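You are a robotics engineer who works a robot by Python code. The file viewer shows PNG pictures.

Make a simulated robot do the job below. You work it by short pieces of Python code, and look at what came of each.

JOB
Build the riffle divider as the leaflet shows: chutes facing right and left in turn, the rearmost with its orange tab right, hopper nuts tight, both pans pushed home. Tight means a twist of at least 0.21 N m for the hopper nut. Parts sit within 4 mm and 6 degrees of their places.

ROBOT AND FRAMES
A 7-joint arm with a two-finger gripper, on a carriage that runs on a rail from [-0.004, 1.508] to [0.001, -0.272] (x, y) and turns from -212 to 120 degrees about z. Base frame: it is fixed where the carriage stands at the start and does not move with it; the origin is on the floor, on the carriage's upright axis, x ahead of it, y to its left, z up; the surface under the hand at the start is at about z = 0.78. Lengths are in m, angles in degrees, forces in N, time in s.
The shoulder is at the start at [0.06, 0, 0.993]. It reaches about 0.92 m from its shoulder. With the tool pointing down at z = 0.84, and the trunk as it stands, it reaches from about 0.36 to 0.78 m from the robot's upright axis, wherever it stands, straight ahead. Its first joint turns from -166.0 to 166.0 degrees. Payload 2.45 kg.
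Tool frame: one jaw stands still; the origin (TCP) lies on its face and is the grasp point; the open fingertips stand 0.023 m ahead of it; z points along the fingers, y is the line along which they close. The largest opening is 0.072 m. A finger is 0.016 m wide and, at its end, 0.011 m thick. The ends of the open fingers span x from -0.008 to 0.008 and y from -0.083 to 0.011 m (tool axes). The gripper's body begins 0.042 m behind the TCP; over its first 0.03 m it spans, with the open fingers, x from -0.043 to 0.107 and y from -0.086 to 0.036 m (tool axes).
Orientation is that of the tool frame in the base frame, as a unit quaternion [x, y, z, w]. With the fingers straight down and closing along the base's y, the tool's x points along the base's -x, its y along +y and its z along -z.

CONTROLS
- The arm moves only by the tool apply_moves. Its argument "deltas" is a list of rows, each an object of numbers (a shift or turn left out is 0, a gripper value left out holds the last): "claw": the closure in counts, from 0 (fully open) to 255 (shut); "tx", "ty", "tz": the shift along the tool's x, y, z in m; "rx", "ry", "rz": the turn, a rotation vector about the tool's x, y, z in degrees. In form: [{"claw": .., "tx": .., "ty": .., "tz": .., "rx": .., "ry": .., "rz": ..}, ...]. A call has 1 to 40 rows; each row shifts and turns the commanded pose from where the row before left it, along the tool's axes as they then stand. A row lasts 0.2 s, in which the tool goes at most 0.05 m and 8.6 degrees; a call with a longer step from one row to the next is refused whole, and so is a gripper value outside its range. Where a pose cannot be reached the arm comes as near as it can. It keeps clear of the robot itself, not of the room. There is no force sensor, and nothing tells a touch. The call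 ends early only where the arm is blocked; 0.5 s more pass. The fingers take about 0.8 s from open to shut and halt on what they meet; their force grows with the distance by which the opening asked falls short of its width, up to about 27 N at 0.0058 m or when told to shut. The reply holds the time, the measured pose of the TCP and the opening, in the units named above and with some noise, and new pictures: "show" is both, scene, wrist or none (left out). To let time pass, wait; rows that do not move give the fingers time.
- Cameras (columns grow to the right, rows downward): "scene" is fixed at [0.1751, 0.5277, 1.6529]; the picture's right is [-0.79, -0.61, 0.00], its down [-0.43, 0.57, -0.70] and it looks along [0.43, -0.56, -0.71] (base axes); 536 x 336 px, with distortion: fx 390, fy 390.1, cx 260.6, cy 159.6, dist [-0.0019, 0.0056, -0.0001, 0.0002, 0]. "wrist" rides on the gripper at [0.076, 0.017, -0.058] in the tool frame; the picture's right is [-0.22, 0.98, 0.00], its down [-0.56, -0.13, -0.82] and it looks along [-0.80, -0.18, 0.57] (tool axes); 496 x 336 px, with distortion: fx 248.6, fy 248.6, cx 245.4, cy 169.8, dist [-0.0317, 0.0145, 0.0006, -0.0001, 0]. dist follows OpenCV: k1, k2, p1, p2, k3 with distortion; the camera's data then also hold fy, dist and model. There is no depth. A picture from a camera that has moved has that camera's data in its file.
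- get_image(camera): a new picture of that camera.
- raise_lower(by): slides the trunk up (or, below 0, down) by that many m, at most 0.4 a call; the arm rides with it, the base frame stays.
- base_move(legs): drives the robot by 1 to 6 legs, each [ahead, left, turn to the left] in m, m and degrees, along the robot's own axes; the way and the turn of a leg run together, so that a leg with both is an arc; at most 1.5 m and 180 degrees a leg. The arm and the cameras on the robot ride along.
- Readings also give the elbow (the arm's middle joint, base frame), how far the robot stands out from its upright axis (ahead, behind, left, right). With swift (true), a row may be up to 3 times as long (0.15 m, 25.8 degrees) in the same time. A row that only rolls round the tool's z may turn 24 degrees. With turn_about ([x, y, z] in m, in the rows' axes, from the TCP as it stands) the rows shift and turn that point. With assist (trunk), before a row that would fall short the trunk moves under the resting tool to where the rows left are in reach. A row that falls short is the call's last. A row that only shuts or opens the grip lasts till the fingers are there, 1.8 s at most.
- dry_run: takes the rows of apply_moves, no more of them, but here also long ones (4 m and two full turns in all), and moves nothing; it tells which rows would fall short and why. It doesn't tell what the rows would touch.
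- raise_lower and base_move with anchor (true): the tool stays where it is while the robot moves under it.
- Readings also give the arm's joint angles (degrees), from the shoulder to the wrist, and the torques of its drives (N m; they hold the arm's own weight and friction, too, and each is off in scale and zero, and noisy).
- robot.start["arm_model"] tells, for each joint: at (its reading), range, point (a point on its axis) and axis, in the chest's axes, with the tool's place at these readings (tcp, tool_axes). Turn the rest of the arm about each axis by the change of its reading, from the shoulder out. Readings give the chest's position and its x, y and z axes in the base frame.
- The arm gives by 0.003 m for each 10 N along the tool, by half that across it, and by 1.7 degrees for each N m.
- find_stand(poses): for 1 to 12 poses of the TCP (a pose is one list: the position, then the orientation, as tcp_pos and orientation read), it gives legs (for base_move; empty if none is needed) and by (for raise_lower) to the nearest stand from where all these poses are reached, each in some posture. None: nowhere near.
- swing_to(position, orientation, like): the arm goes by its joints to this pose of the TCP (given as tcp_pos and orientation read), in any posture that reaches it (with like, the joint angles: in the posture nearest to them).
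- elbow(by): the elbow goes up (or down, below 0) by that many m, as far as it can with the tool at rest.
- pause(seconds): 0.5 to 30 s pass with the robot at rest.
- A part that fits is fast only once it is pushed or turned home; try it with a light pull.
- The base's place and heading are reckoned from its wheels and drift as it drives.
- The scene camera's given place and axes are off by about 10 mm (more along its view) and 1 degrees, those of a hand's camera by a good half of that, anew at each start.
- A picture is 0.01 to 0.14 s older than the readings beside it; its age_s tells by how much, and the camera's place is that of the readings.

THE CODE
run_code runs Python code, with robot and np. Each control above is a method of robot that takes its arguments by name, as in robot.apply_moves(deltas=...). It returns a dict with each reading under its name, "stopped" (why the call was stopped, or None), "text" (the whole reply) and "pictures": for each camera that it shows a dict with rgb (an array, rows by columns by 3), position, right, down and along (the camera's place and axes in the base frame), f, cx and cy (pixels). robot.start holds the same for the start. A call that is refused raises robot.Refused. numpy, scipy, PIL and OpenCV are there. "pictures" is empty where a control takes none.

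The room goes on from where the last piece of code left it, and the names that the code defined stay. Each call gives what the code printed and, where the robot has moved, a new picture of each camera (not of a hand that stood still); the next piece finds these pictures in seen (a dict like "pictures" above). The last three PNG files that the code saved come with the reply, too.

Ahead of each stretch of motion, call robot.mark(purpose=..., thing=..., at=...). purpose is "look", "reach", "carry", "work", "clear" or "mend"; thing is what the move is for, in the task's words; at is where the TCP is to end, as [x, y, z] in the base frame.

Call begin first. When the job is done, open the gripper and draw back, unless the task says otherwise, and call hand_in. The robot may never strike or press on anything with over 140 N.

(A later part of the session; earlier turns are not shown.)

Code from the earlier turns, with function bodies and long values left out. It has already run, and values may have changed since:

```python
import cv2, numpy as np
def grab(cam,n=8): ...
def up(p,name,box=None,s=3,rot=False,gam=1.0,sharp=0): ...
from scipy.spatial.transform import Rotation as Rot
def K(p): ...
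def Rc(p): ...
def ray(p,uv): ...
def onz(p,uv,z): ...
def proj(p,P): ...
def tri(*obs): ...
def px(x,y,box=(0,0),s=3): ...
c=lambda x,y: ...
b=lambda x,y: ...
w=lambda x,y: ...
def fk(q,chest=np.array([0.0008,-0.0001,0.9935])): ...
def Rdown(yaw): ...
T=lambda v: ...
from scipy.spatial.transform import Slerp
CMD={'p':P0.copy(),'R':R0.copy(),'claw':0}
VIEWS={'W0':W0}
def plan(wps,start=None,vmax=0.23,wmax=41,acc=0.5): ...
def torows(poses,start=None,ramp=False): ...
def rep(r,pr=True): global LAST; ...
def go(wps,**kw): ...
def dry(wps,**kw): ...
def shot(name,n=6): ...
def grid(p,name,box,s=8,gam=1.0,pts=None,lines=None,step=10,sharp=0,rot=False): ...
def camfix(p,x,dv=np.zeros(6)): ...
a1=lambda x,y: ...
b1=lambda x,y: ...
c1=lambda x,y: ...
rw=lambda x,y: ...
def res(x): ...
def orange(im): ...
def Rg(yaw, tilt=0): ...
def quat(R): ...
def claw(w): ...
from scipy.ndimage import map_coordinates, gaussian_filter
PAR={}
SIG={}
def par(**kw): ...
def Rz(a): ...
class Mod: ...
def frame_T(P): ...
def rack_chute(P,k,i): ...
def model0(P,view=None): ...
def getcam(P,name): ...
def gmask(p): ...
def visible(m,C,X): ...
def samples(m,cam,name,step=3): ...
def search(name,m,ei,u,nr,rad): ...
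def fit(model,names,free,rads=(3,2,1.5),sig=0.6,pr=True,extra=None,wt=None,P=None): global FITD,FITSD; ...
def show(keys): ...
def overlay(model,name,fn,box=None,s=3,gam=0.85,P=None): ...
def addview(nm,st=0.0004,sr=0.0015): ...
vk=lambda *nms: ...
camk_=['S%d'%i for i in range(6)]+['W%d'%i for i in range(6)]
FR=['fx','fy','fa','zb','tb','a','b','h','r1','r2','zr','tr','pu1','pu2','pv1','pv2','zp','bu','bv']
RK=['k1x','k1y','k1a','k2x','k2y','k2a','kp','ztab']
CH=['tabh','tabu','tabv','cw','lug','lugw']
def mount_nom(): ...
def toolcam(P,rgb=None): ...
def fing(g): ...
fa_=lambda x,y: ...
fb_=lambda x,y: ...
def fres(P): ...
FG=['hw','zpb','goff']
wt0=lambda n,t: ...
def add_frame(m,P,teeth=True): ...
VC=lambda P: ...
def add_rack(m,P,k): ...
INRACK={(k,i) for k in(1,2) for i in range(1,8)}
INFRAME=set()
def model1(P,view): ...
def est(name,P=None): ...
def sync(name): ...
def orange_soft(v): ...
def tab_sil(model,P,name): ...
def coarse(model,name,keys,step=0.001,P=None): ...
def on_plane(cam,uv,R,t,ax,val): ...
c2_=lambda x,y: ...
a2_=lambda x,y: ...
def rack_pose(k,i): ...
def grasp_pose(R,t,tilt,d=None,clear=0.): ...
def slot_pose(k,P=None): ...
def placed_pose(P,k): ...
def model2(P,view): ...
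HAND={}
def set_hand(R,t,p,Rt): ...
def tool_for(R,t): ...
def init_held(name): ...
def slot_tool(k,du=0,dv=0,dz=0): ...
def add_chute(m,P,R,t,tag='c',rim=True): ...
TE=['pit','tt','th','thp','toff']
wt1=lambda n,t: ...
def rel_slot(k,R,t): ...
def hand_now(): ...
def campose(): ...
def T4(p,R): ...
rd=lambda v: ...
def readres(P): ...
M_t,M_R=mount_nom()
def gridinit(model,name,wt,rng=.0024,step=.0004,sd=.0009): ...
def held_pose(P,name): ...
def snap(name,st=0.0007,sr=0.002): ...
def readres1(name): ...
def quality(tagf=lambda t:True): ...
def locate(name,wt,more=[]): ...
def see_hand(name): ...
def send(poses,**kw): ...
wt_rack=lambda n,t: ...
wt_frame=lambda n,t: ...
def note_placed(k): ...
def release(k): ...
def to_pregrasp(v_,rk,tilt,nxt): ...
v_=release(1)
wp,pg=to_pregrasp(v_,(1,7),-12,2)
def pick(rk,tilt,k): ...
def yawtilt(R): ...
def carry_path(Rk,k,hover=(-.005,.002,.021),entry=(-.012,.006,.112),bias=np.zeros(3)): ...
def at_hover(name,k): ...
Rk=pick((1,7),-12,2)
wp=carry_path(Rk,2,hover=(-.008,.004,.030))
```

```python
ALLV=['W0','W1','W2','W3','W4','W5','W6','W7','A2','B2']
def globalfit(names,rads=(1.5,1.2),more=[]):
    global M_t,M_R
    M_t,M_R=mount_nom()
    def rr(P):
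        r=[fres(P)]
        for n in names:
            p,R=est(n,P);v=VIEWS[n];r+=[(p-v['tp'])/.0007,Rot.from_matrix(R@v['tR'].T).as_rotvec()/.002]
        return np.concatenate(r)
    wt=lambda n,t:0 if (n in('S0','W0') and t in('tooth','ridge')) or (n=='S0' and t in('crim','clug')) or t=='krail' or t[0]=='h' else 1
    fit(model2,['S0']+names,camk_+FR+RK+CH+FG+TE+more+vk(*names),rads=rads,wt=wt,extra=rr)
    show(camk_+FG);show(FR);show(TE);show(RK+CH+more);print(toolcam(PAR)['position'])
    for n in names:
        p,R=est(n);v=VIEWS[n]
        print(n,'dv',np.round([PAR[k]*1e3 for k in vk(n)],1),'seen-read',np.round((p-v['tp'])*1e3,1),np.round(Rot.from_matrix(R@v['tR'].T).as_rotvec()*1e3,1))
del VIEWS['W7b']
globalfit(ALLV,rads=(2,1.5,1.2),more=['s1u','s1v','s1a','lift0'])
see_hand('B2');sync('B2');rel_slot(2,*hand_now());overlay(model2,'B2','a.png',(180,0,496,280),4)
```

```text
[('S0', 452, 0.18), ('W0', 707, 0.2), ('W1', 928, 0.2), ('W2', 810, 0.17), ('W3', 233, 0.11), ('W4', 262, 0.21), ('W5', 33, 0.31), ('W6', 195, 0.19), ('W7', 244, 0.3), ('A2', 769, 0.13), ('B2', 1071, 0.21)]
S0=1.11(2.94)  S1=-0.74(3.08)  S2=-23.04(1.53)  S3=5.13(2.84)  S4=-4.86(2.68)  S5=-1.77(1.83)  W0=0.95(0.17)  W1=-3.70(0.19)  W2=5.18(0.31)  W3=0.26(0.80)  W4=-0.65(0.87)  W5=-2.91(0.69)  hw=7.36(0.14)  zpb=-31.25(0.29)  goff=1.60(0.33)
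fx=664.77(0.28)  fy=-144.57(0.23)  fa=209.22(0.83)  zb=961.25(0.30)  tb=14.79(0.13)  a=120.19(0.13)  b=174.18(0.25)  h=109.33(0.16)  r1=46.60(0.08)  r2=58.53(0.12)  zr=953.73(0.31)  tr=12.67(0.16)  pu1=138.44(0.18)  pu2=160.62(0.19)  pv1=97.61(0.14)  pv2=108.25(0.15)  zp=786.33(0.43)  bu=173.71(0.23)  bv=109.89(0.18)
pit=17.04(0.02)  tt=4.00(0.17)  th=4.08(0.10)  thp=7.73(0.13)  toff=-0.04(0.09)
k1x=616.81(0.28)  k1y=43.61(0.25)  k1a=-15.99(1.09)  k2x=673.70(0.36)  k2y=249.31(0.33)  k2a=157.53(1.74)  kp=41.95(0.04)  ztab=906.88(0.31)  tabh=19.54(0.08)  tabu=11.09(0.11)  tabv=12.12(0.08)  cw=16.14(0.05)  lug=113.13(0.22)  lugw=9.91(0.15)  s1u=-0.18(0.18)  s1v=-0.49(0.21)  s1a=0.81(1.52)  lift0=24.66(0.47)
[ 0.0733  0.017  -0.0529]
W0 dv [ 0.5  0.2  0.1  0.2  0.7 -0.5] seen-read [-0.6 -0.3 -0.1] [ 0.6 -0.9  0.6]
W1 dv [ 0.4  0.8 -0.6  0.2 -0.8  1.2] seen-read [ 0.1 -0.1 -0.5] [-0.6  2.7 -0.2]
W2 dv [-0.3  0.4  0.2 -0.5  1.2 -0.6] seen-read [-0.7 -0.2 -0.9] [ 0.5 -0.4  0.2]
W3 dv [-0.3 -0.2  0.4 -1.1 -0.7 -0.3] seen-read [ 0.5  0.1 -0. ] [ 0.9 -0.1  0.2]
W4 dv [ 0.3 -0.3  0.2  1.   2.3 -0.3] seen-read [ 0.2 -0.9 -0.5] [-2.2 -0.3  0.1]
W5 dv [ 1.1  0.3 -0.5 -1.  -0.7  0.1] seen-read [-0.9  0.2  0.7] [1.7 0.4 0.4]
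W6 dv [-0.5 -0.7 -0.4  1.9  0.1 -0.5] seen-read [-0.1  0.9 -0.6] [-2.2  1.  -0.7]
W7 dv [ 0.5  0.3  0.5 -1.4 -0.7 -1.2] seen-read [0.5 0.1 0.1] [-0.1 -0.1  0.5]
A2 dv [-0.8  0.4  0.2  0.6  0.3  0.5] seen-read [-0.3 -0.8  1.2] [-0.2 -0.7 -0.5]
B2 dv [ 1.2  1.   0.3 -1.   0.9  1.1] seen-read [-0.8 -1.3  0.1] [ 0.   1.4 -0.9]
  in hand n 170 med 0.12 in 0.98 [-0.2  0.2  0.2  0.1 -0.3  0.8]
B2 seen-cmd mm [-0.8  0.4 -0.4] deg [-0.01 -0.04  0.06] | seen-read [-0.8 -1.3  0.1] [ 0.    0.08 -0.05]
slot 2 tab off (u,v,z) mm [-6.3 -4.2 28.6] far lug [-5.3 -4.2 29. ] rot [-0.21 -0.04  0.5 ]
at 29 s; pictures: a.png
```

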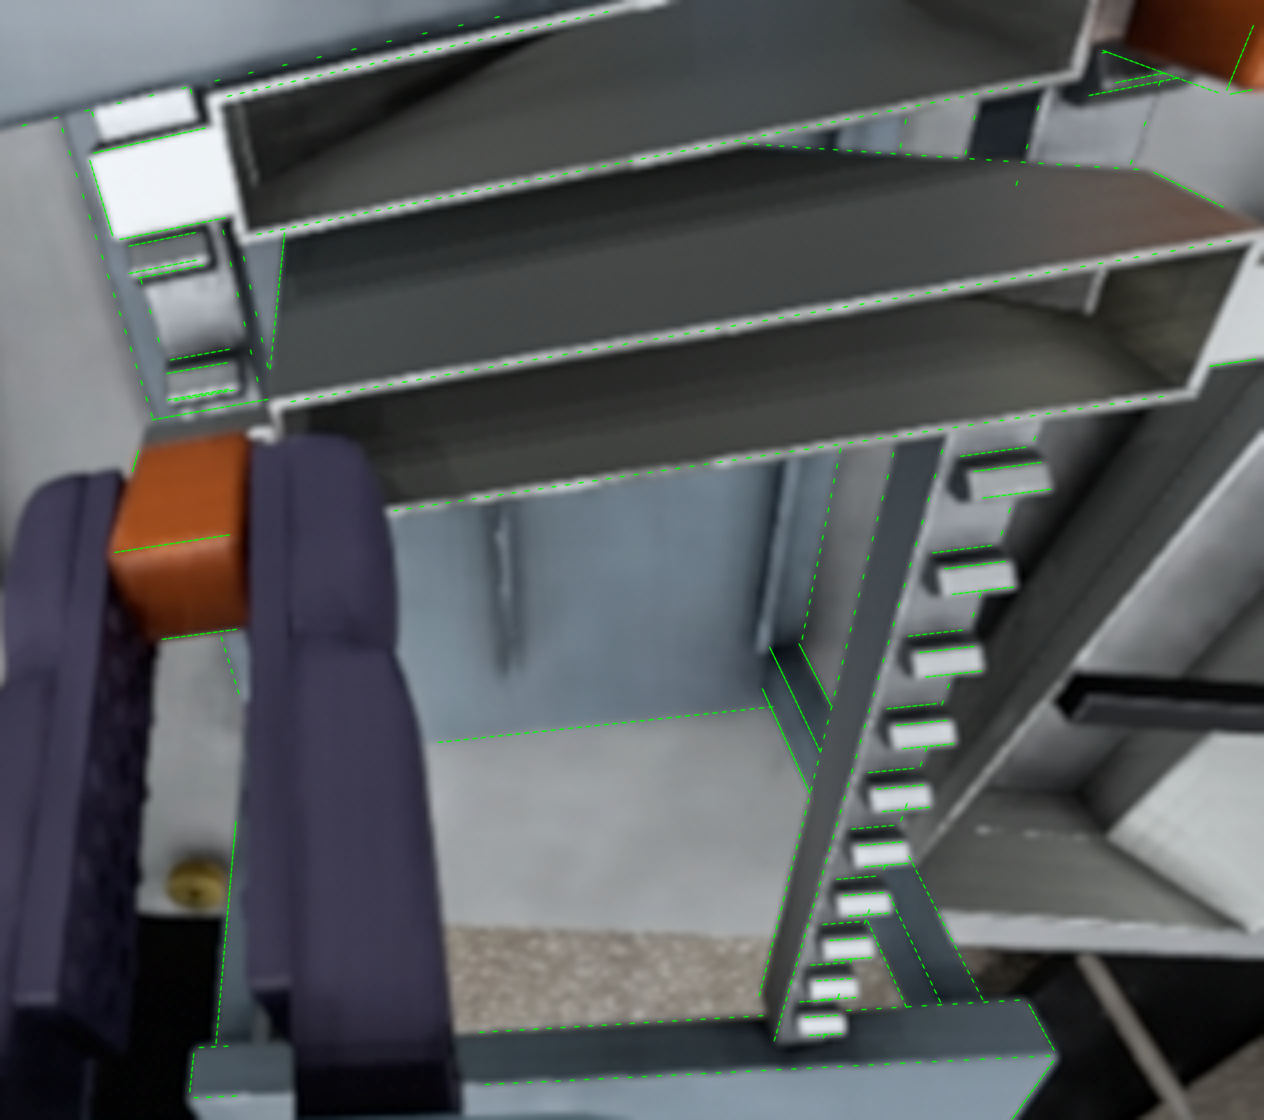

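```python
def seat(k,name,du=-.0003,dzend=.0002):
    R,t=hand_now();Rs,ts=slot_pose(k);h=t[2]-ts[2];wp=[]
    if h>.024: wp.append(dict(p=slot_tool(k,-.003,.0008,.017)[0],R=slot_tool(k)[1],v=.07,blend=.004))
    wp+=[dict(p=slot_tool(k,du,0.0001,.0095)[0],R=slot_tool(k)[1],v=.045,blend=.002),dict(p=slot_tool(k,du,0,dzend)[0],v=.03)]
    robot.mark(purpose='carry',thing='chute %d'%k,at=slot_tool(k)[0].tolist())
    go(wp);at_hover(name,k)
    R,t=hand_now();Rs,ts=slot_pose(k);Rf=Rz(PAR['fa']);o=Rf.T@(t-ts);f=Rf.T@(t+R[:,1]*2*VC(PAR)-ts-Rs[:,1]*2*VC(PAR))
    ok=abs(o[0])<.0018 and abs(f[0])<.0018 and abs(o[1])<.0018 and o[2]<.002 and f[2]<.0022
    print('seated' if ok else 'NOT SEATED');return ok
seat(2,'C2');overlay(model2,'C2','a.png',(140,0,496,280),4)
```

```text
t 29.9 tcp [ 0.7405 -0.0801  0.9874] err mm [-0.4 -0.1  1.1] rot err [-0.25 -0.16 -0.03] grip 0.0121 stopped None
   q [0.2, 54.6, -15.6, 65.9, 6.0, 59.7, 131.5] tau [0.06, -30.71, -1.76, -7.47, 0.38, -0.25, -0.05]
  in hand n 129 med 0.10 in 0.99 [-0.1  0.1  0.2  1.2 -0.1  0.5]
  locate C2 n 997 med 0.21 in 0.88 dv [-0.6  0.6  1.3 -0.4  1.6 -0.4] sd [0.1 0.1 0.1 0.5 0.5 0.4]
C2 seen-cmd mm [ 0.3 -0.   1.7] deg [-0.14 -0.07  0.03] | seen-read [0.7 0.1 0.7] [0.11 0.09 0.06]
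slot 2 tab off (u,v,z) mm [ 0.1 -0.2  2.1] far lug [ 0.2 -0.2  2.5] rot [-0.22 -0.03  0.05]
NOT SEATED
at 30 s; pictures: scene, wrist, a.png
```

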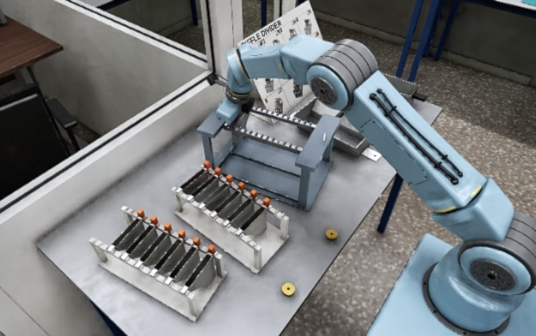

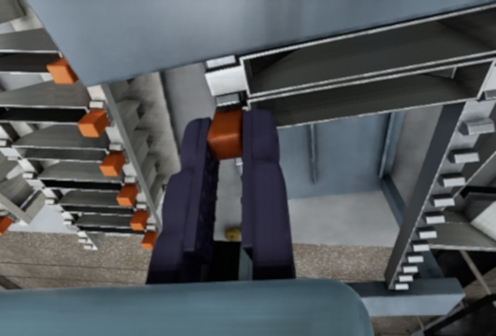

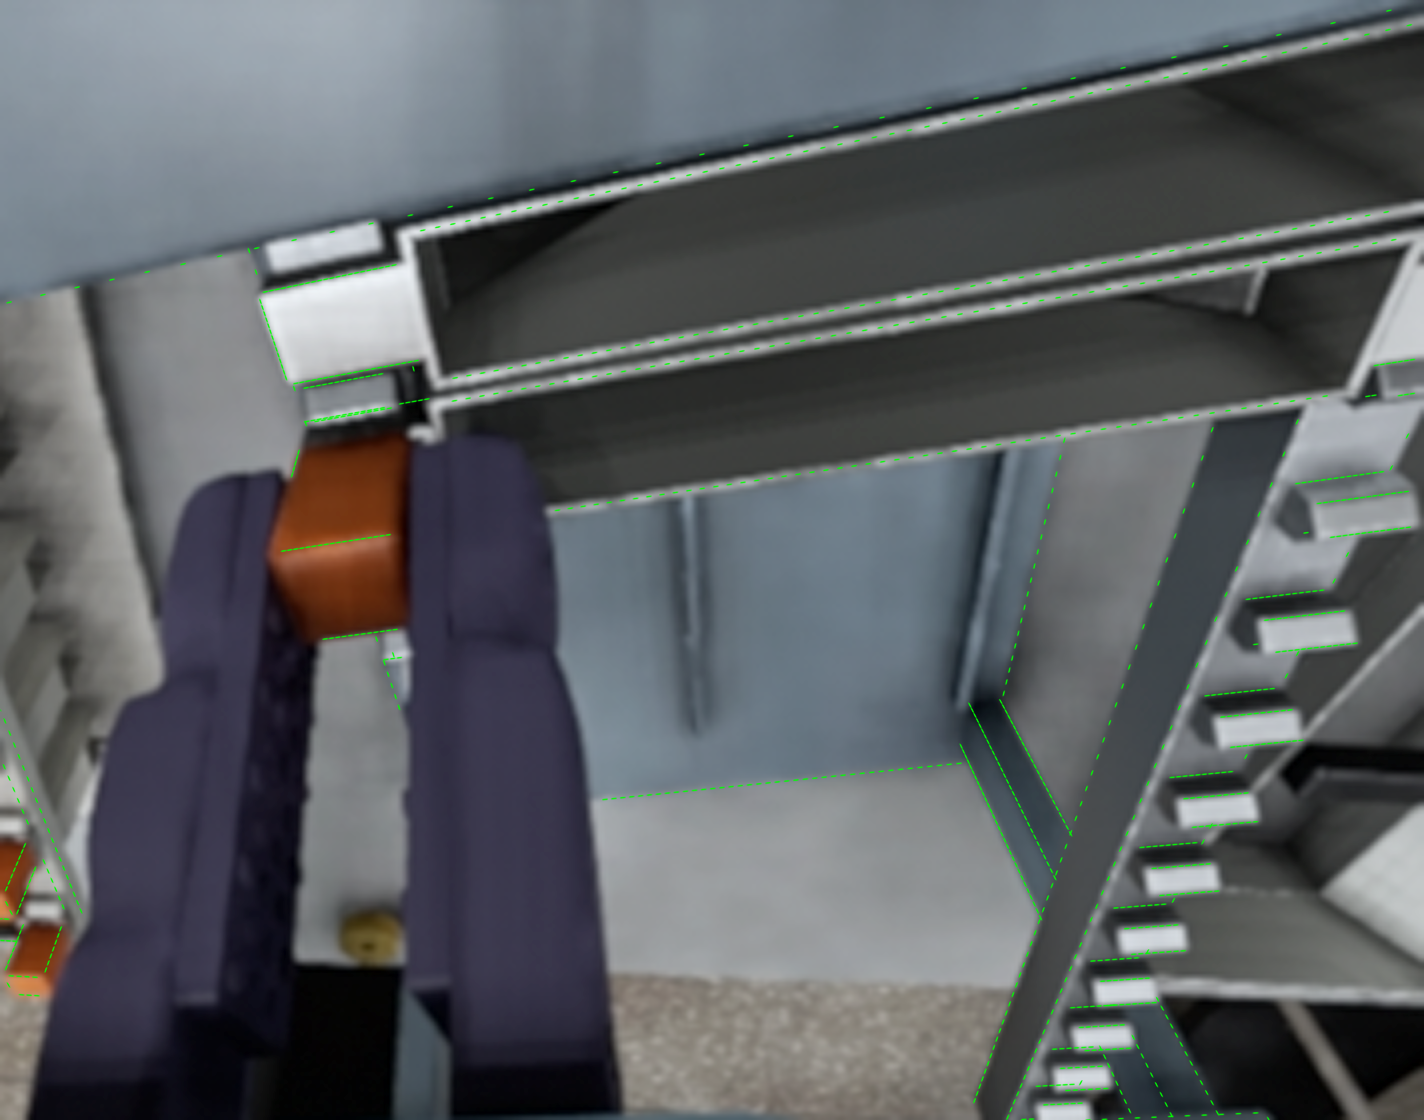

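```python
rep(robot.pause(seconds=0.5));at_hover('D2',2)
```

```text
t 30.4 tcp [ 0.7405 -0.0803  0.9875] err mm [-0.7 -0.3 -0.6] rot err [-0.11 -0.09 -0.06] grip 0.0121 stopped None
   q [0.2, 54.5, -15.6, 65.9, 6.0, 59.6, 131.5] tau [-0.48, -30.29, -2.11, -7.61, 0.29, -0.15, -0.02]
  in hand n 130 med 0.09 in 0.99 [-0.1  0.1  0.1  0.4 -0.2  0.1]
  locate D2 n 1008 med 0.22 in 0.88 dv [-0.6  0.6  0.9 -0.2  1.7  0.3] sd [0.1 0.1 0.1 0.5 0.5 0.4]
D2 seen-cmd mm [ 0.  -0.2 -0.3] deg [ 0.01 -0.03  0.03] | seen-read [0.7 0.1 0.3] [0.12 0.06 0.09]
slot 2 tab off (u,v,z) mm [ 0.1 -0.5  1.9] far lug [ 0.3 -0.5  2.4] rot [-0.24 -0.06  0.09]
at 30 s; pictures: scene, wrist
```

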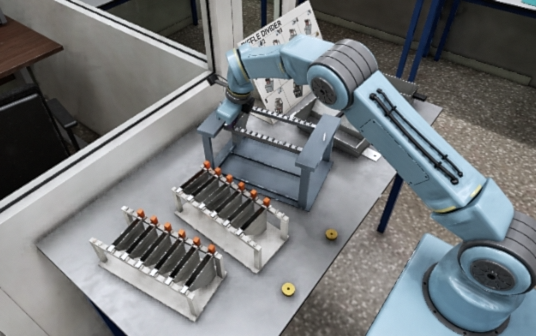

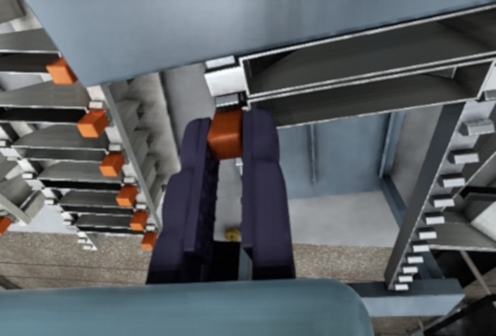

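```python
def finish(k,nxt_rk,tilt,name):
    R,t=hand_now();h=t[2]-slot_pose(k)[1][2]
    if h>.0012: go([dict(p=CMD['p']-[0,0,h+.0002],v=.03)])
    v_=release(k)
    wp,pg=to_pregrasp(v_,nxt_rk,tilt,k+1);r=robot.dry_run(deltas=torows(plan(wp)));print(r['text']);assert 'every row' in r['text']
    robot.mark(purpose='reach',thing='chute %d'%(k+1),at=pg.tolist())
    go(wp);snap(name);locate(name,wt_rack)
R,t=rack_chute(PAR,2,2)
ps=plan(to_pregrasp(hand_now()[0][:,1],(2,2),14,3)[0]);print(len(ps))
for p,R,c_ in ps: print(p,np.round(yawtilt(R),1))
```

```text
26
[ 0.7417 -0.0824  0.9969] [-168.1  -12.1]
[ 0.7419 -0.0795  1.0151] [-165.   -11.7]
[ 0.7422 -0.0712  1.021 ] [-157.4  -10.6]
[ 0.7424 -0.0623  1.0248] [-149.5   -9.5]
[ 0.7427 -0.0535  1.0286] [-141.6   -8.3]
[ 0.7429 -0.0447  1.0324] [-133.6   -7. ]
[ 0.7432 -0.0358  1.0361] [-125.7   -5.8]
[ 0.7434 -0.027   1.0392] [-117.7   -4.7]
[ 0.7437 -0.0181  1.0419] [-109.8   -3.6]
[ 0.7439 -0.0092  1.0441] [-101.8   -2.4]
[ 0.7442 -0.0003  1.0457] [-93.9  -1.3]
[0.7444 0.0085 1.0469] [-85.9  -0.1]
[0.7447 0.0174 1.0476] [-78.    1.1]
[0.7449 0.0263 1.0478] [-70.1   2.3]
[0.7452 0.0351 1.0475] [-62.1   3.5]
[0.7454 0.0444 1.0467] [-54.2   4.8]
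[0.7457 0.055  1.0454] [-46.3   6. ]
[0.746  0.0673 1.0432] [-38.3   7.1]
[0.7463 0.0824 1.0398] [-30.4   8.3]
[0.7468 0.103  1.0337] [-22.5   9.4]
[0.7474 0.1395 1.0203] [-14.7  10.5]
[0.7481 0.1814 1.0042] [-7.1 11.6]
[0.7489 0.2233 0.9882] [ 0.5 12.8]
[0.7495 0.2614 0.9722] [ 7.4 13.8]
[0.7497 0.2704 0.9507] [ 9. 14.]
[0.7497 0.2704 0.9412] [ 9. 14.]
at 30 s; pictures: none, as the robot has not moved
```

```python
finish(2,(2,2),14,'A3');overlay(model2,'A3','a.png',(0,0,496,250))
```

```text
t 30.9 tcp [ 0.741  -0.0797  0.9876] err mm [-0.2  0.5  1.9] rot err [-0.11 -0.17 -0.09] grip 0.0121 stopped None
   q [0.2, 54.6, -15.6, 66.0, 6.2, 59.3, 131.5] tau [-0.89, -27.82, -2.42, -6.5, 0.27, -0.22, 0.09]
t 31.5 tcp [ 0.7427 -0.0804  0.9843] err mm [ 1.5 -0.2 -1.4] rot err [-0.11 -0.17 -0.09] grip 0.0239 stopped None
   q [0.2, 54.7, -15.6, 66.2, 6.3, 59.0, 131.5] tau [-0.58, -28.93, -1.98, -7.42, 0.3, -0.06, -0.01]
every row is in reach
t 37.2 tcp [0.7509 0.2687 0.9416] err mm [ 1.2 -1.7  0.4] rot err [ 0.07  0.07 -0.24] grip 0.0239 stopped None
   q [-16.7, 66.7, 14.6, 47.5, -37.1, 63.3, 5.2] tau [-0.39, -32.62, 1.4, -7.28, -0.06, -0.35, -0.05]
  locate A3 n 221 med 0.09 in 0.91 dv [-1.   0.3 -0.  -1.8 -0.8  0.4] sd [0.2 0.2 0.3 1.1 1.2 1. ]
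A3 seen-cmd mm [ 1.2 -1.5 -0.7] deg [ 0.15  0.13 -0.22] | seen-read [-0.   0.2 -1.1] [0.08 0.06 0.02]
at 37 s; pictures: scene, wrist, a.png
```

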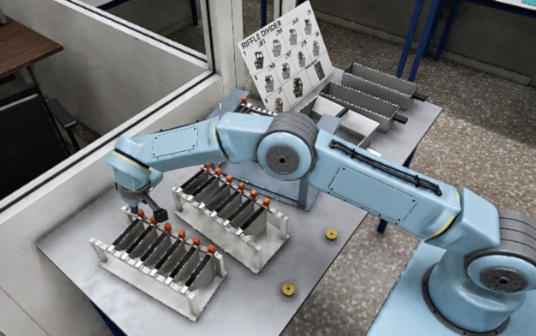

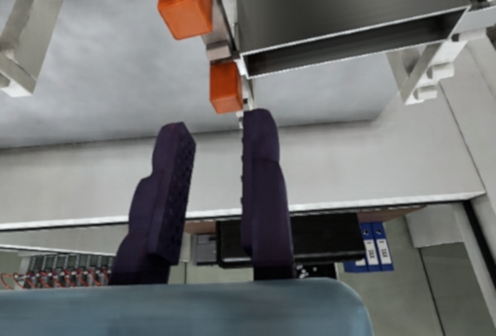

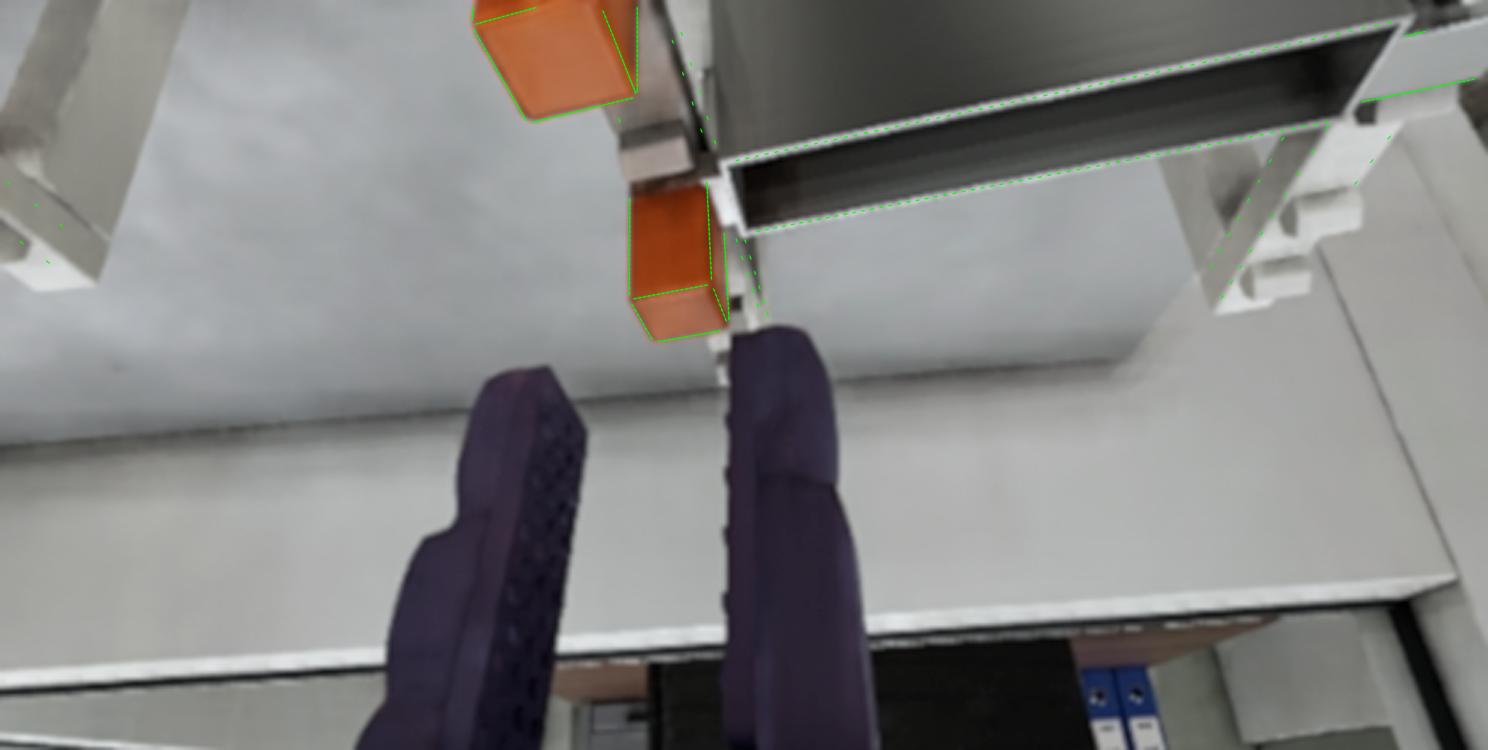

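```python
def fetch(rk,tilt,k,name,**kw):
    Rk=pick(rk,tilt,k);wp=carry_path(Rk,k,**kw);ps=plan(wp);assert len(ps)<=40
    r=robot.dry_run(deltas=torows(ps));print(len(ps),r['text']);assert 'every row' in r['text']
    robot.mark(purpose='carry',thing='chute %d'%k,at=slot_tool(k)[0].tolist())
    send(ps);at_hover(name,k)
fetch((2,2),14,3,'B3',hover=(-.006,.002,.022));overlay(model2,'B3','a.png',(60,0,496,230),3)
SB=grab('scene',6);SB['rack']=set(INRACK);SB['frame']=set(INFRAME);VIEWS['SB']=SB
overlay(model2,'SB','b.png',(190,70,290,170),10)
```

```text
t 38.5 tcp [0.7494 0.2679 0.9165] err mm [-0.6 -0.2  1.3] rot err [-0.09 -0.07  0.21] grip 0.0119 stopped None
   q [-16.8, 68.2, 14.3, 48.7, -36.9, 60.1, 6.6] tau [-0.9, -30.71, 1.4, -7.28, -0.06, -0.23, -0.07]
21 every row is in reach
t 43.2 tcp [ 0.7384 -0.1737  1.0118] err mm [0.7 1.1 3.1] rot err [ 0.06 -0.32  0.04] grip 0.0119 stopped None
   q [25.5, 55.2, 20.6, 61.3, -29.9, 62.0, -37.2] tau [-0.18, -31.18, 2.27, -7.54, 0.15, -0.38, -0.03]
  in hand n 157 med 0.11 in 0.86 [-0.3 -0.2 -0.8  5.4  5.6 -1.2]
  locate B3 n 302 med 0.27 in 0.80 dv [ 0.3  0.3  0.   0.7 -0.6 -0.6] sd [0.2 0.2 0.2 0.9 1.2 0.9]
B3 seen-cmd mm [ 0.4 -0.6  1.7] deg [-0.11 -0.26 -0.  ] | seen-read [-0.3 -1.7 -1.4] [-0.17  0.06 -0.04]
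slot 3 tab off (u,v,z) mm [-6.   1.1 23. ] far lug [-5.8  1.1 23.2] rot [ 0.15  0.09 -0.07]
at 43 s; pictures: scene, wrist, a.png, b.png
```

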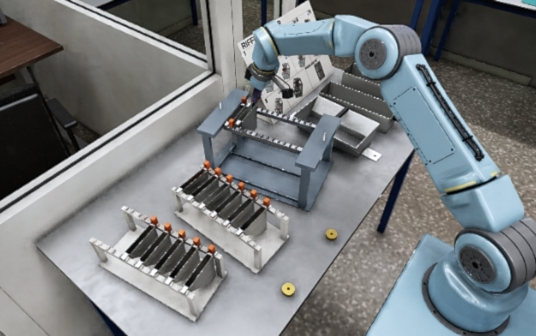

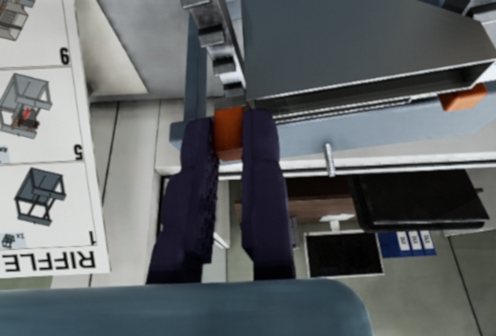

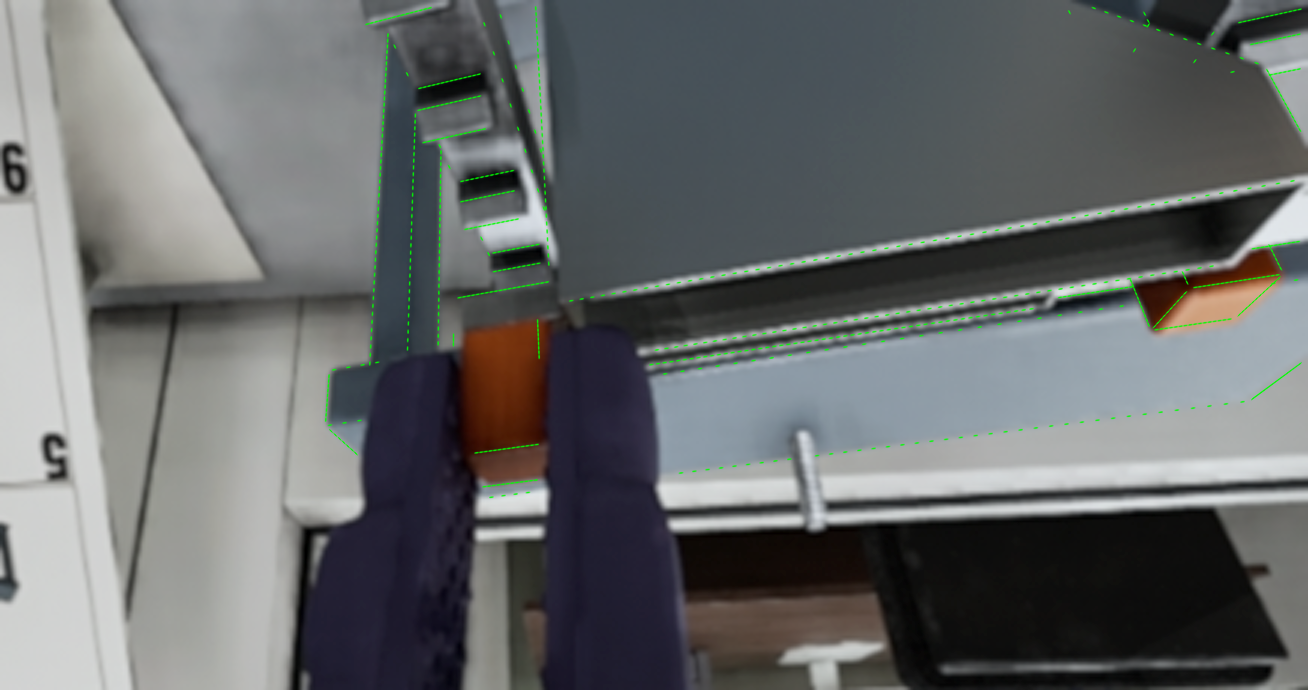

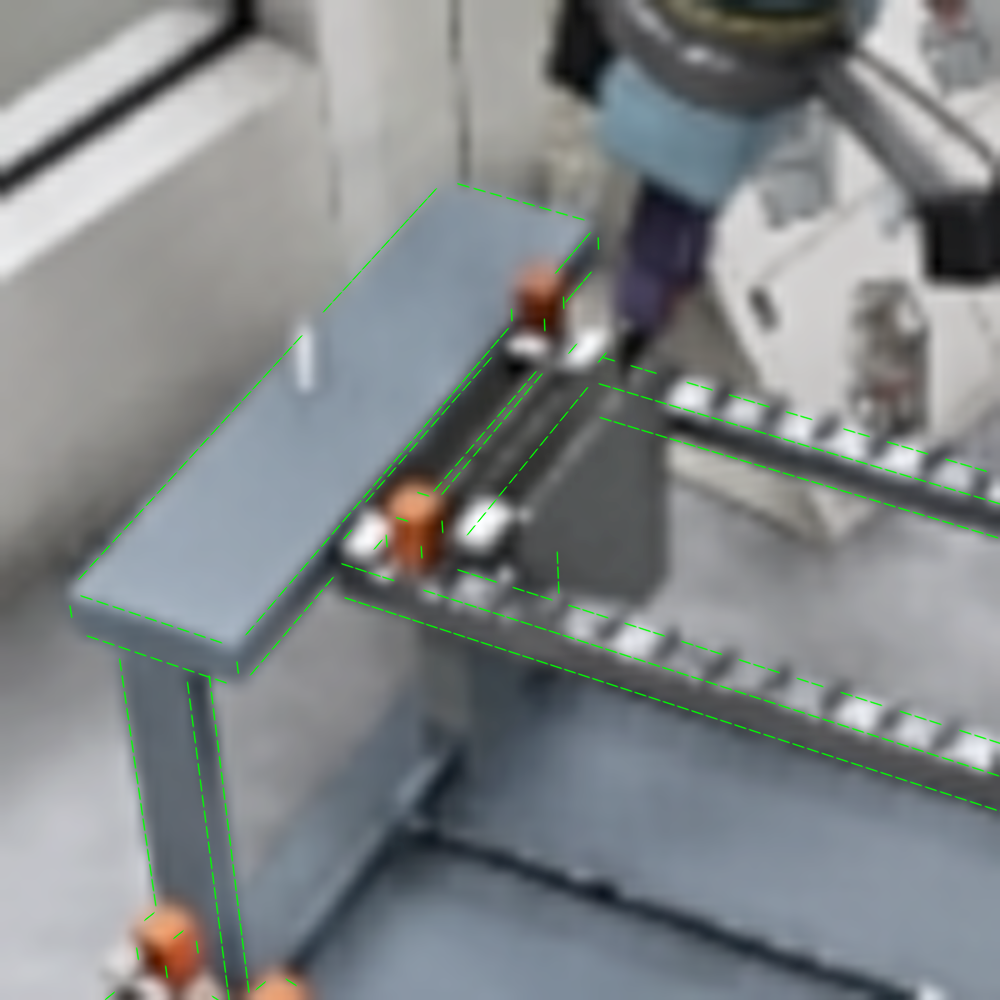

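```python
def pick(rk,tilt,k):
    Rk,tk=rack_chute(PAR,*rk);pg,Rt=grasp_pose(Rk,tk,tilt);v_=Rk[:,1]
    ps=plan([dict(p=pg+.0018*v_+[0,0,.016],R=Rt,v=.08,blend=.005),dict(p=pg+.0018*v_,claw=claw(.021),v=.06)])
    ps+=[(pg-.0002*v_,Rt,claw(.018)),(pg-.0002*v_,Rt,255)]
    robot.mark(purpose='reach',thing='chute %d'%k,at=pg.tolist())
    r=send(ps);assert .0105<r['grip_width']<.013,r['grip_width']
    set_hand(Rk,tk,pg,Rt);HAND['t'][1]=-.0059;INRACK.discard(rk);HAND['R0']=HAND['R'].copy();HAND['t0']=HAND['t'].copy()
    return Rk
def see_hand(name):
    v=VIEWS[name];v['held']=True;v['hand']=(HAND['R0'].copy(),HAND['t0'].copy())
    hk=[name+'h%d'%i for i in range(6)];par(**{k:(0,s) for k,s in zip(hk,[.0006,.0003,.0008,.008,.005,.002])})
    fit(model2,[name],hk,rads=(3.5,2,1.5),wt=lambda n,t:t[0]=='h' and t not in('hlug',),pr=False)
    print('  in hand',quality(),np.round([PAR[k]*1e3 for k in hk],1));set_hand(*held_pose(PAR,name),*est(name))
HAND['R0'],HAND['t0']=VIEWS['B3']['hand'];HAND['t0'][1]=-.0059
see_hand('B3');rel_slot(3,*hand_now())
Q=dict(PAR);SIG['s1z']=SIG['s2z']=.003
ks=['s1u','s1v','s1a','s1z','s2u','s2v','s2a','s2z']
fit(model2,['B2','C2','D2','B3'],ks+vk('B2','C2','D2','B3'),rads=(2,1.5,1.2),wt=wt_frame,P=Q)
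print({k:(round(Q[k]*1e3,2),round(FITSD[k]*1e3,2)) for k in ks})
overlay(model2,'B3','a.png',(160,0,496,180),4,P=Q)
```

```text
in hand n 176 med 0.11 in 0.90 [ 0.2 -0.  -1.1  4.9  1.1 -0.9]
slot 3 tab off (u,v,z) mm [-5.6  2.1 22.7] far lug [-5.5  2.1 22.9] rot [ 0.12 -0.17 -0.06]
[('B2', 901, 0.21), ('C2', 888, 0.2), ('D2', 893, 0.21), ('B3', 324, 0.17)]
{'s1u': (np.float64(1.34), np.float64(0.19)), 's1v': (np.float64(-0.67), np.float64(0.12)), 's1a': (np.float64(-2.22), np.float64(2.29)), 's1z': (np.float64(0.52), np.float64(0.13)), 's2u': (np.float64(0.2), np.float64(0.43)), 's2v': (np.float64(-0.54), np.float64(0.33)), 's2a': (np.float64(1.94), np.float64(4.96)), 's2z': (np.float64(1.57), np.float64(0.3))}
at 43 s; pictures: a.png
```

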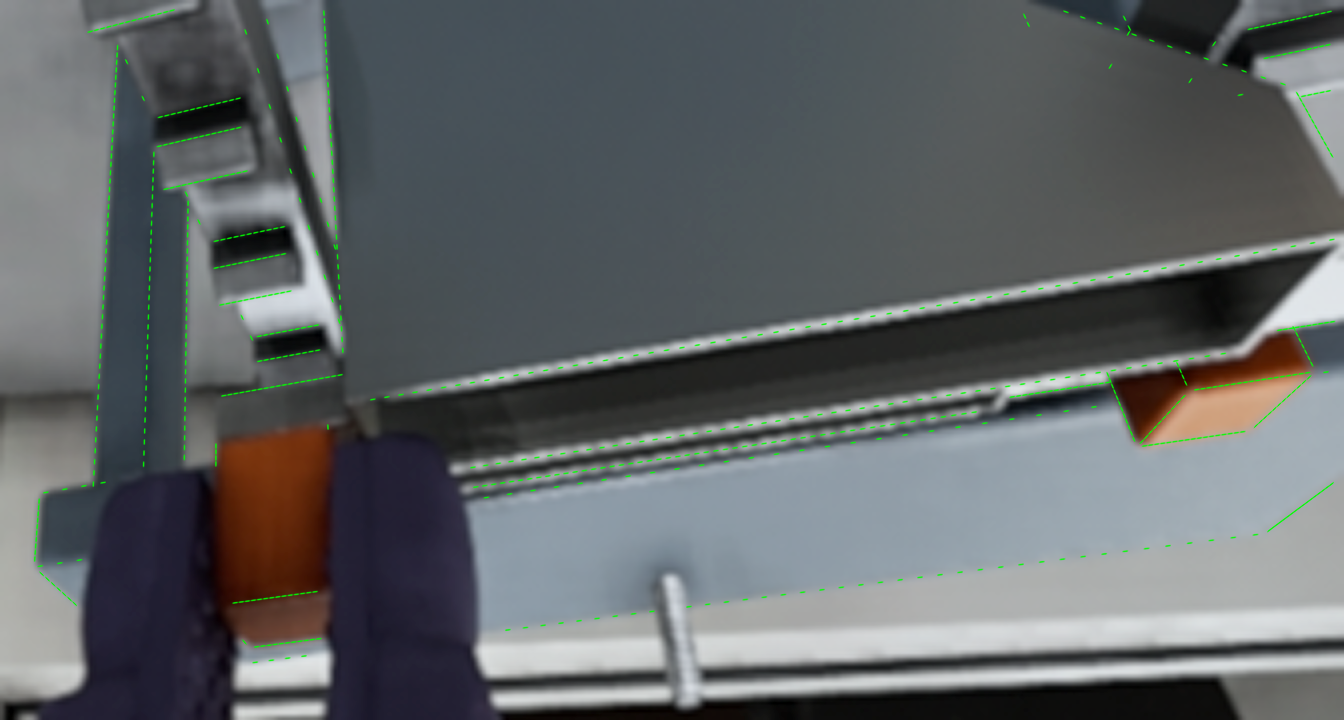

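```python
SIG['s1z']=SIG['s2z']=.0002
seat(3,'C3',dzend=-.0012);overlay(model2,'C3','a.png',(140,0,496,200),4);grid(VIEWS['C3'],'b.png',(170,20,290,170),8,gam=.6)
```

```text
t 44.2 tcp [ 0.7434 -0.1752  0.9894] err mm [-0.3  1.2  2.8] rot err [-0.01 -0.34 -0.05] grip 0.0119 stopped None
   q [25.1, 57.4, 20.3, 60.6, -29.7, 59.8, -36.4] tau [-0.87, -26.08, 1.32, -5.15, -0.01, -0.14, 0.0]
  in hand n 169 med 0.16 in 0.94 [ 0.4  0.  -1.2  9.   3.3 -1.5]
  locate C3 n 396 med 0.24 in 0.76 dv [ 1.  -0.5 -0.5 -0.3  0.7  1.4] sd [0.2 0.1 0.2 0.9 1.1 0.8]
C3 seen-cmd mm [-1.   1.1  1.9] deg [-0.01 -0.28  0.06] | seen-read [-0.7 -0.1 -0.9] [-0.    0.06  0.11]
slot 3 tab off (u,v,z) mm [-0.8  1.3  0.7] far lug [-0.8  1.3  1. ] rot [ 0.17 -0.15  0.03]
seated
at 44 s; pictures: scene, wrist, a.png, b.png
```

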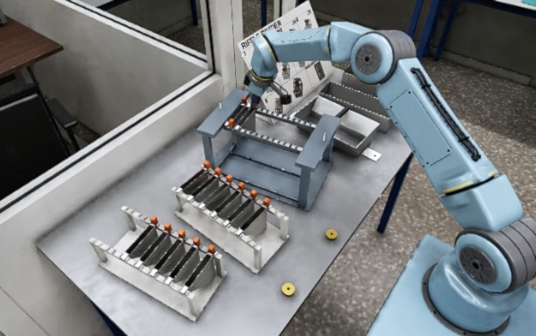

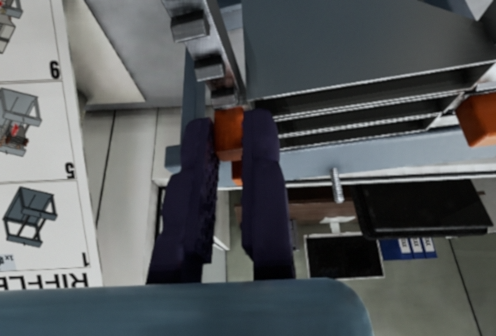

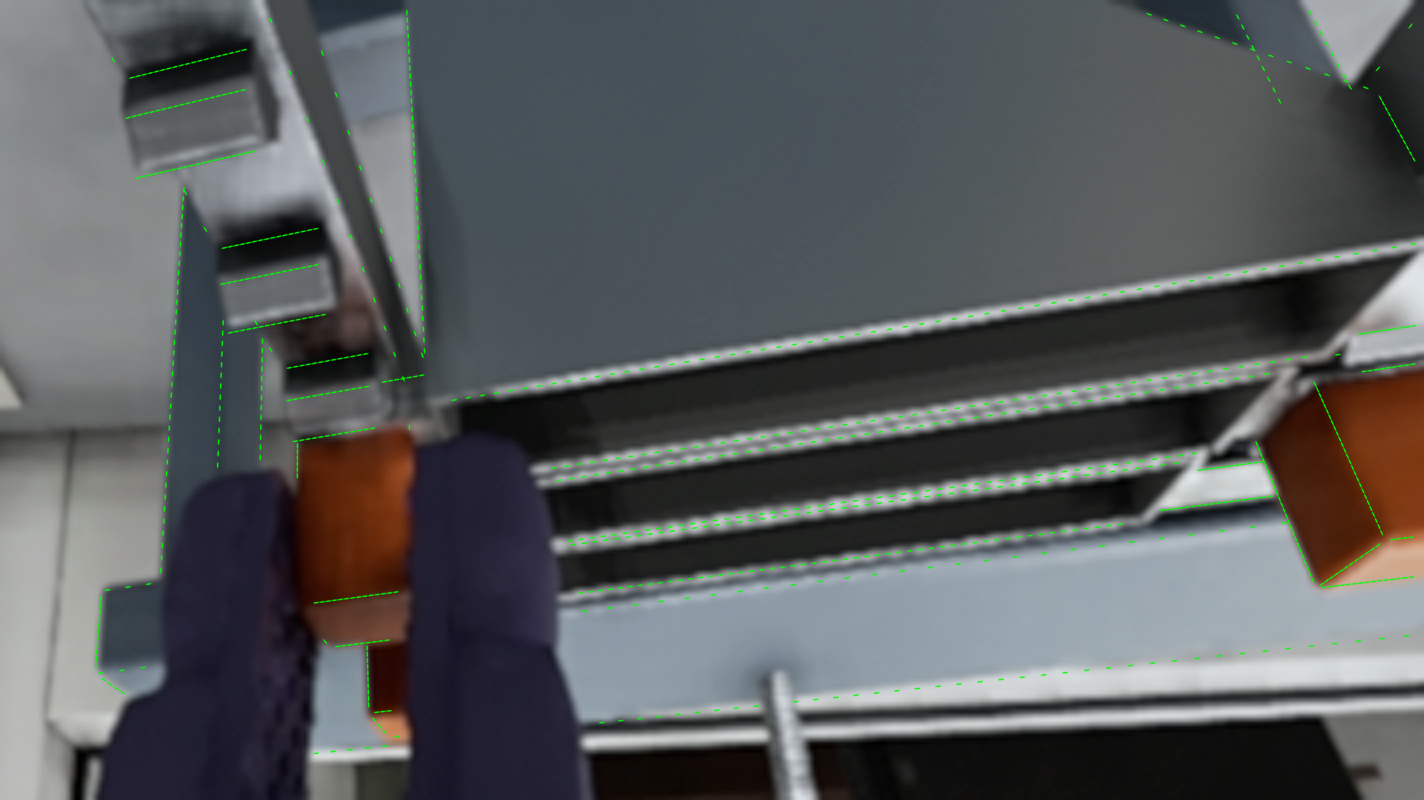

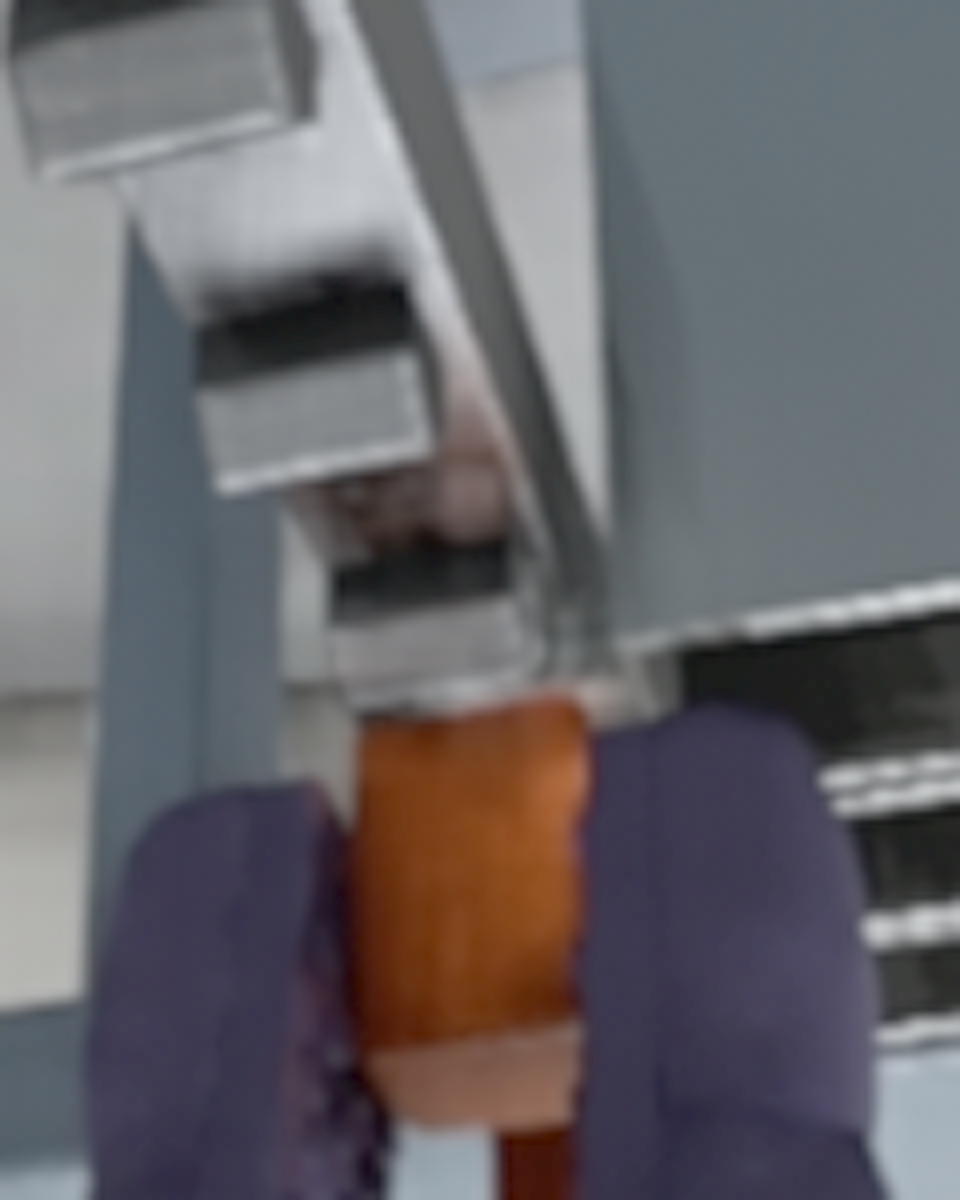

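```python
par(lift0=(.0259,.001))
Q=None
ALLV=['W0','W1','W2','W3','W4','W6','W7','A2','B2','C2','A3','B3','C3']
# chute 1 and 2 may have been nudged between the views; keep them free
globalfit(ALLV,rads=(2,1.5,1.2),more=['s1u','s1v','s1a','s2u','s2v','s2a','lift0'])
see_hand('C3');sync('C3');rel_slot(3,*hand_now())
overlay(model2,'C3','a.png',(140,0,496,200),4)
```

```text
[('S0', 452, 0.18), ('W0', 710, 0.21), ('W1', 930, 0.21), ('W2', 816, 0.17), ('W3', 232, 0.1), ('W4', 261, 0.21), ('W6', 197, 0.17), ('W7', 241, 0.24), ('A2', 778, 0.13), ('B2', 1070, 0.19), ('C2', 1075, 0.17), ('A3', 228, 0.09), ('B3', 326, 0.16), ('C3', 453, 0.21)]
S0=1.32(2.91)  S1=-1.17(3.07)  S2=-23.01(1.50)  S3=4.92(2.83)  S4=-5.11(2.66)  S5=-1.68(1.81)  W0=0.94(0.15)  W1=-3.26(0.18)  W2=5.03(0.26)  W3=0.19(0.69)  W4=-0.42(0.76)  W5=-2.69(0.60)  hw=7.39(0.14)  zpb=-31.37(0.28)  goff=1.80(0.32)
fx=664.80(0.22)  fy=-144.45(0.19)  fa=209.22(0.75)  zb=961.56(0.27)  tb=14.95(0.11)  a=120.15(0.12)  b=174.20(0.24)  h=109.24(0.13)  r1=46.55(0.07)  r2=58.52(0.10)  zr=954.11(0.28)  tr=12.75(0.13)  pu1=138.47(0.17)  pu2=160.58(0.18)  pv1=97.52(0.13)  pv2=108.24(0.14)  zp=786.48(0.38)  bu=173.68(0.22)  bv=109.65(0.17)
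pit=17.00(0.02)  tt=4.29(0.16)  th=4.09(0.07)  thp=7.70(0.10)  toff=-0.09(0.07)
k1x=616.88(0.22)  k1y=43.55(0.21)  k1a=-15.81(0.98)  k2x=673.75(0.30)  k2y=249.27(0.28)  k2a=157.06(1.47)  kp=41.93(0.04)  ztab=907.20(0.28)  tabh=19.59(0.06)  tabu=11.03(0.08)  tabv=12.11(0.07)  cw=16.14(0.04)  lug=113.18(0.17)  lugw=9.90(0.11)  s1u=0.51(0.10)  s1v=-0.91(0.13)  s1a=2.28(0.97)  s2u=0.65(0.18)  s2v=-0.07(0.21)  s2a=1.42(3.09)  lift0=25.95(0.13)
[ 0.0735  0.0169 -0.0531]
W0 dv [ 0.4  0.2 -0.   0.   0.9 -0.4] seen-read [-0.4 -0.3  0.1] [ 0.7 -1.1  0.5]
W1 dv [ 0.4  0.9 -0.9 -0.1 -0.8  1.2] seen-read [ 0.4  0.  -0.5] [-0.5  2.4 -0.3]
W2 dv [-0.3  0.3  0.1 -0.6  1.3 -0.5] seen-read [-0.4 -0.2 -0.8] [ 0.7 -0.6  0.2]
W3 dv [-0.2 -0.3  0.3 -1.3 -0.4 -0.3] seen-read [0.8 0.1 0.2] [ 1.  -0.   0.1]
W4 dv [ 0.4 -0.3  0.1  0.7  2.6 -0.3] seen-read [ 0.4 -0.9 -0.3] [-2.2 -0.3  0.1]
W6 dv [-0.6 -0.6 -0.6  2.1  0.2 -0.2] seen-read [-0.1  1.  -0.3] [-1.6  0.8 -0.5]
W7 dv [ 0.3  0.4  0.4 -1.2 -0.6 -0.9] seen-read [0.5 0.2 0.4] [ 0.5 -0.3  0.8]
A2 dv [-0.9  0.3  0.2  0.3  0.9  0.7] seen-read [-0.  -0.9  1.3] [-0.2 -0.4 -0.5]
B2 dv [ 1.4  1.2  0.1 -0.7  0.7  1. ] seen-read [-1.  -1.3  0.1] [-0.1  1.5 -1.1]
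C2 dv [-0.5  0.7  1.1 -0.3  1.4 -0.5] seen-read [0.5 0.1 0.8] [1.7 1.7 0.7]
A3 dv [-0.9  0.3 -0.2 -1.8 -0.4  0.1] seen-read [ 0.3  0.2 -1. ] [ 1.8  1.2 -0. ]
B3 dv [-0.2  0.4  0.3  1.1 -0.3 -0.5] seen-read [-0.6 -1.6 -0.8] [-2.1  0.9 -0.7]
C3 dv [ 0.9 -0.3  0.   0.7  0.2  0.1] seen-read [-0.6  0.1  0. ] [1.3 0.4 0.6]
  in hand n 169 med 0.15 in 0.95 [ 0.2 -0.  -1.1  9.1  3.8 -1.3]
C3 seen-cmd mm [0.1 0.3 0.9] deg [ 0.08 -0.04 -0.08] | seen-read [-0.6  0.1  0. ] [0.08 0.02 0.04]
slot 3 tab off (u,v,z) mm [-0.7  1.5  0.1] far lug [-0.6  1.5  0.6] rot [ 0.24 -0.18 -0.04]
at 44 s; pictures: a.png
```

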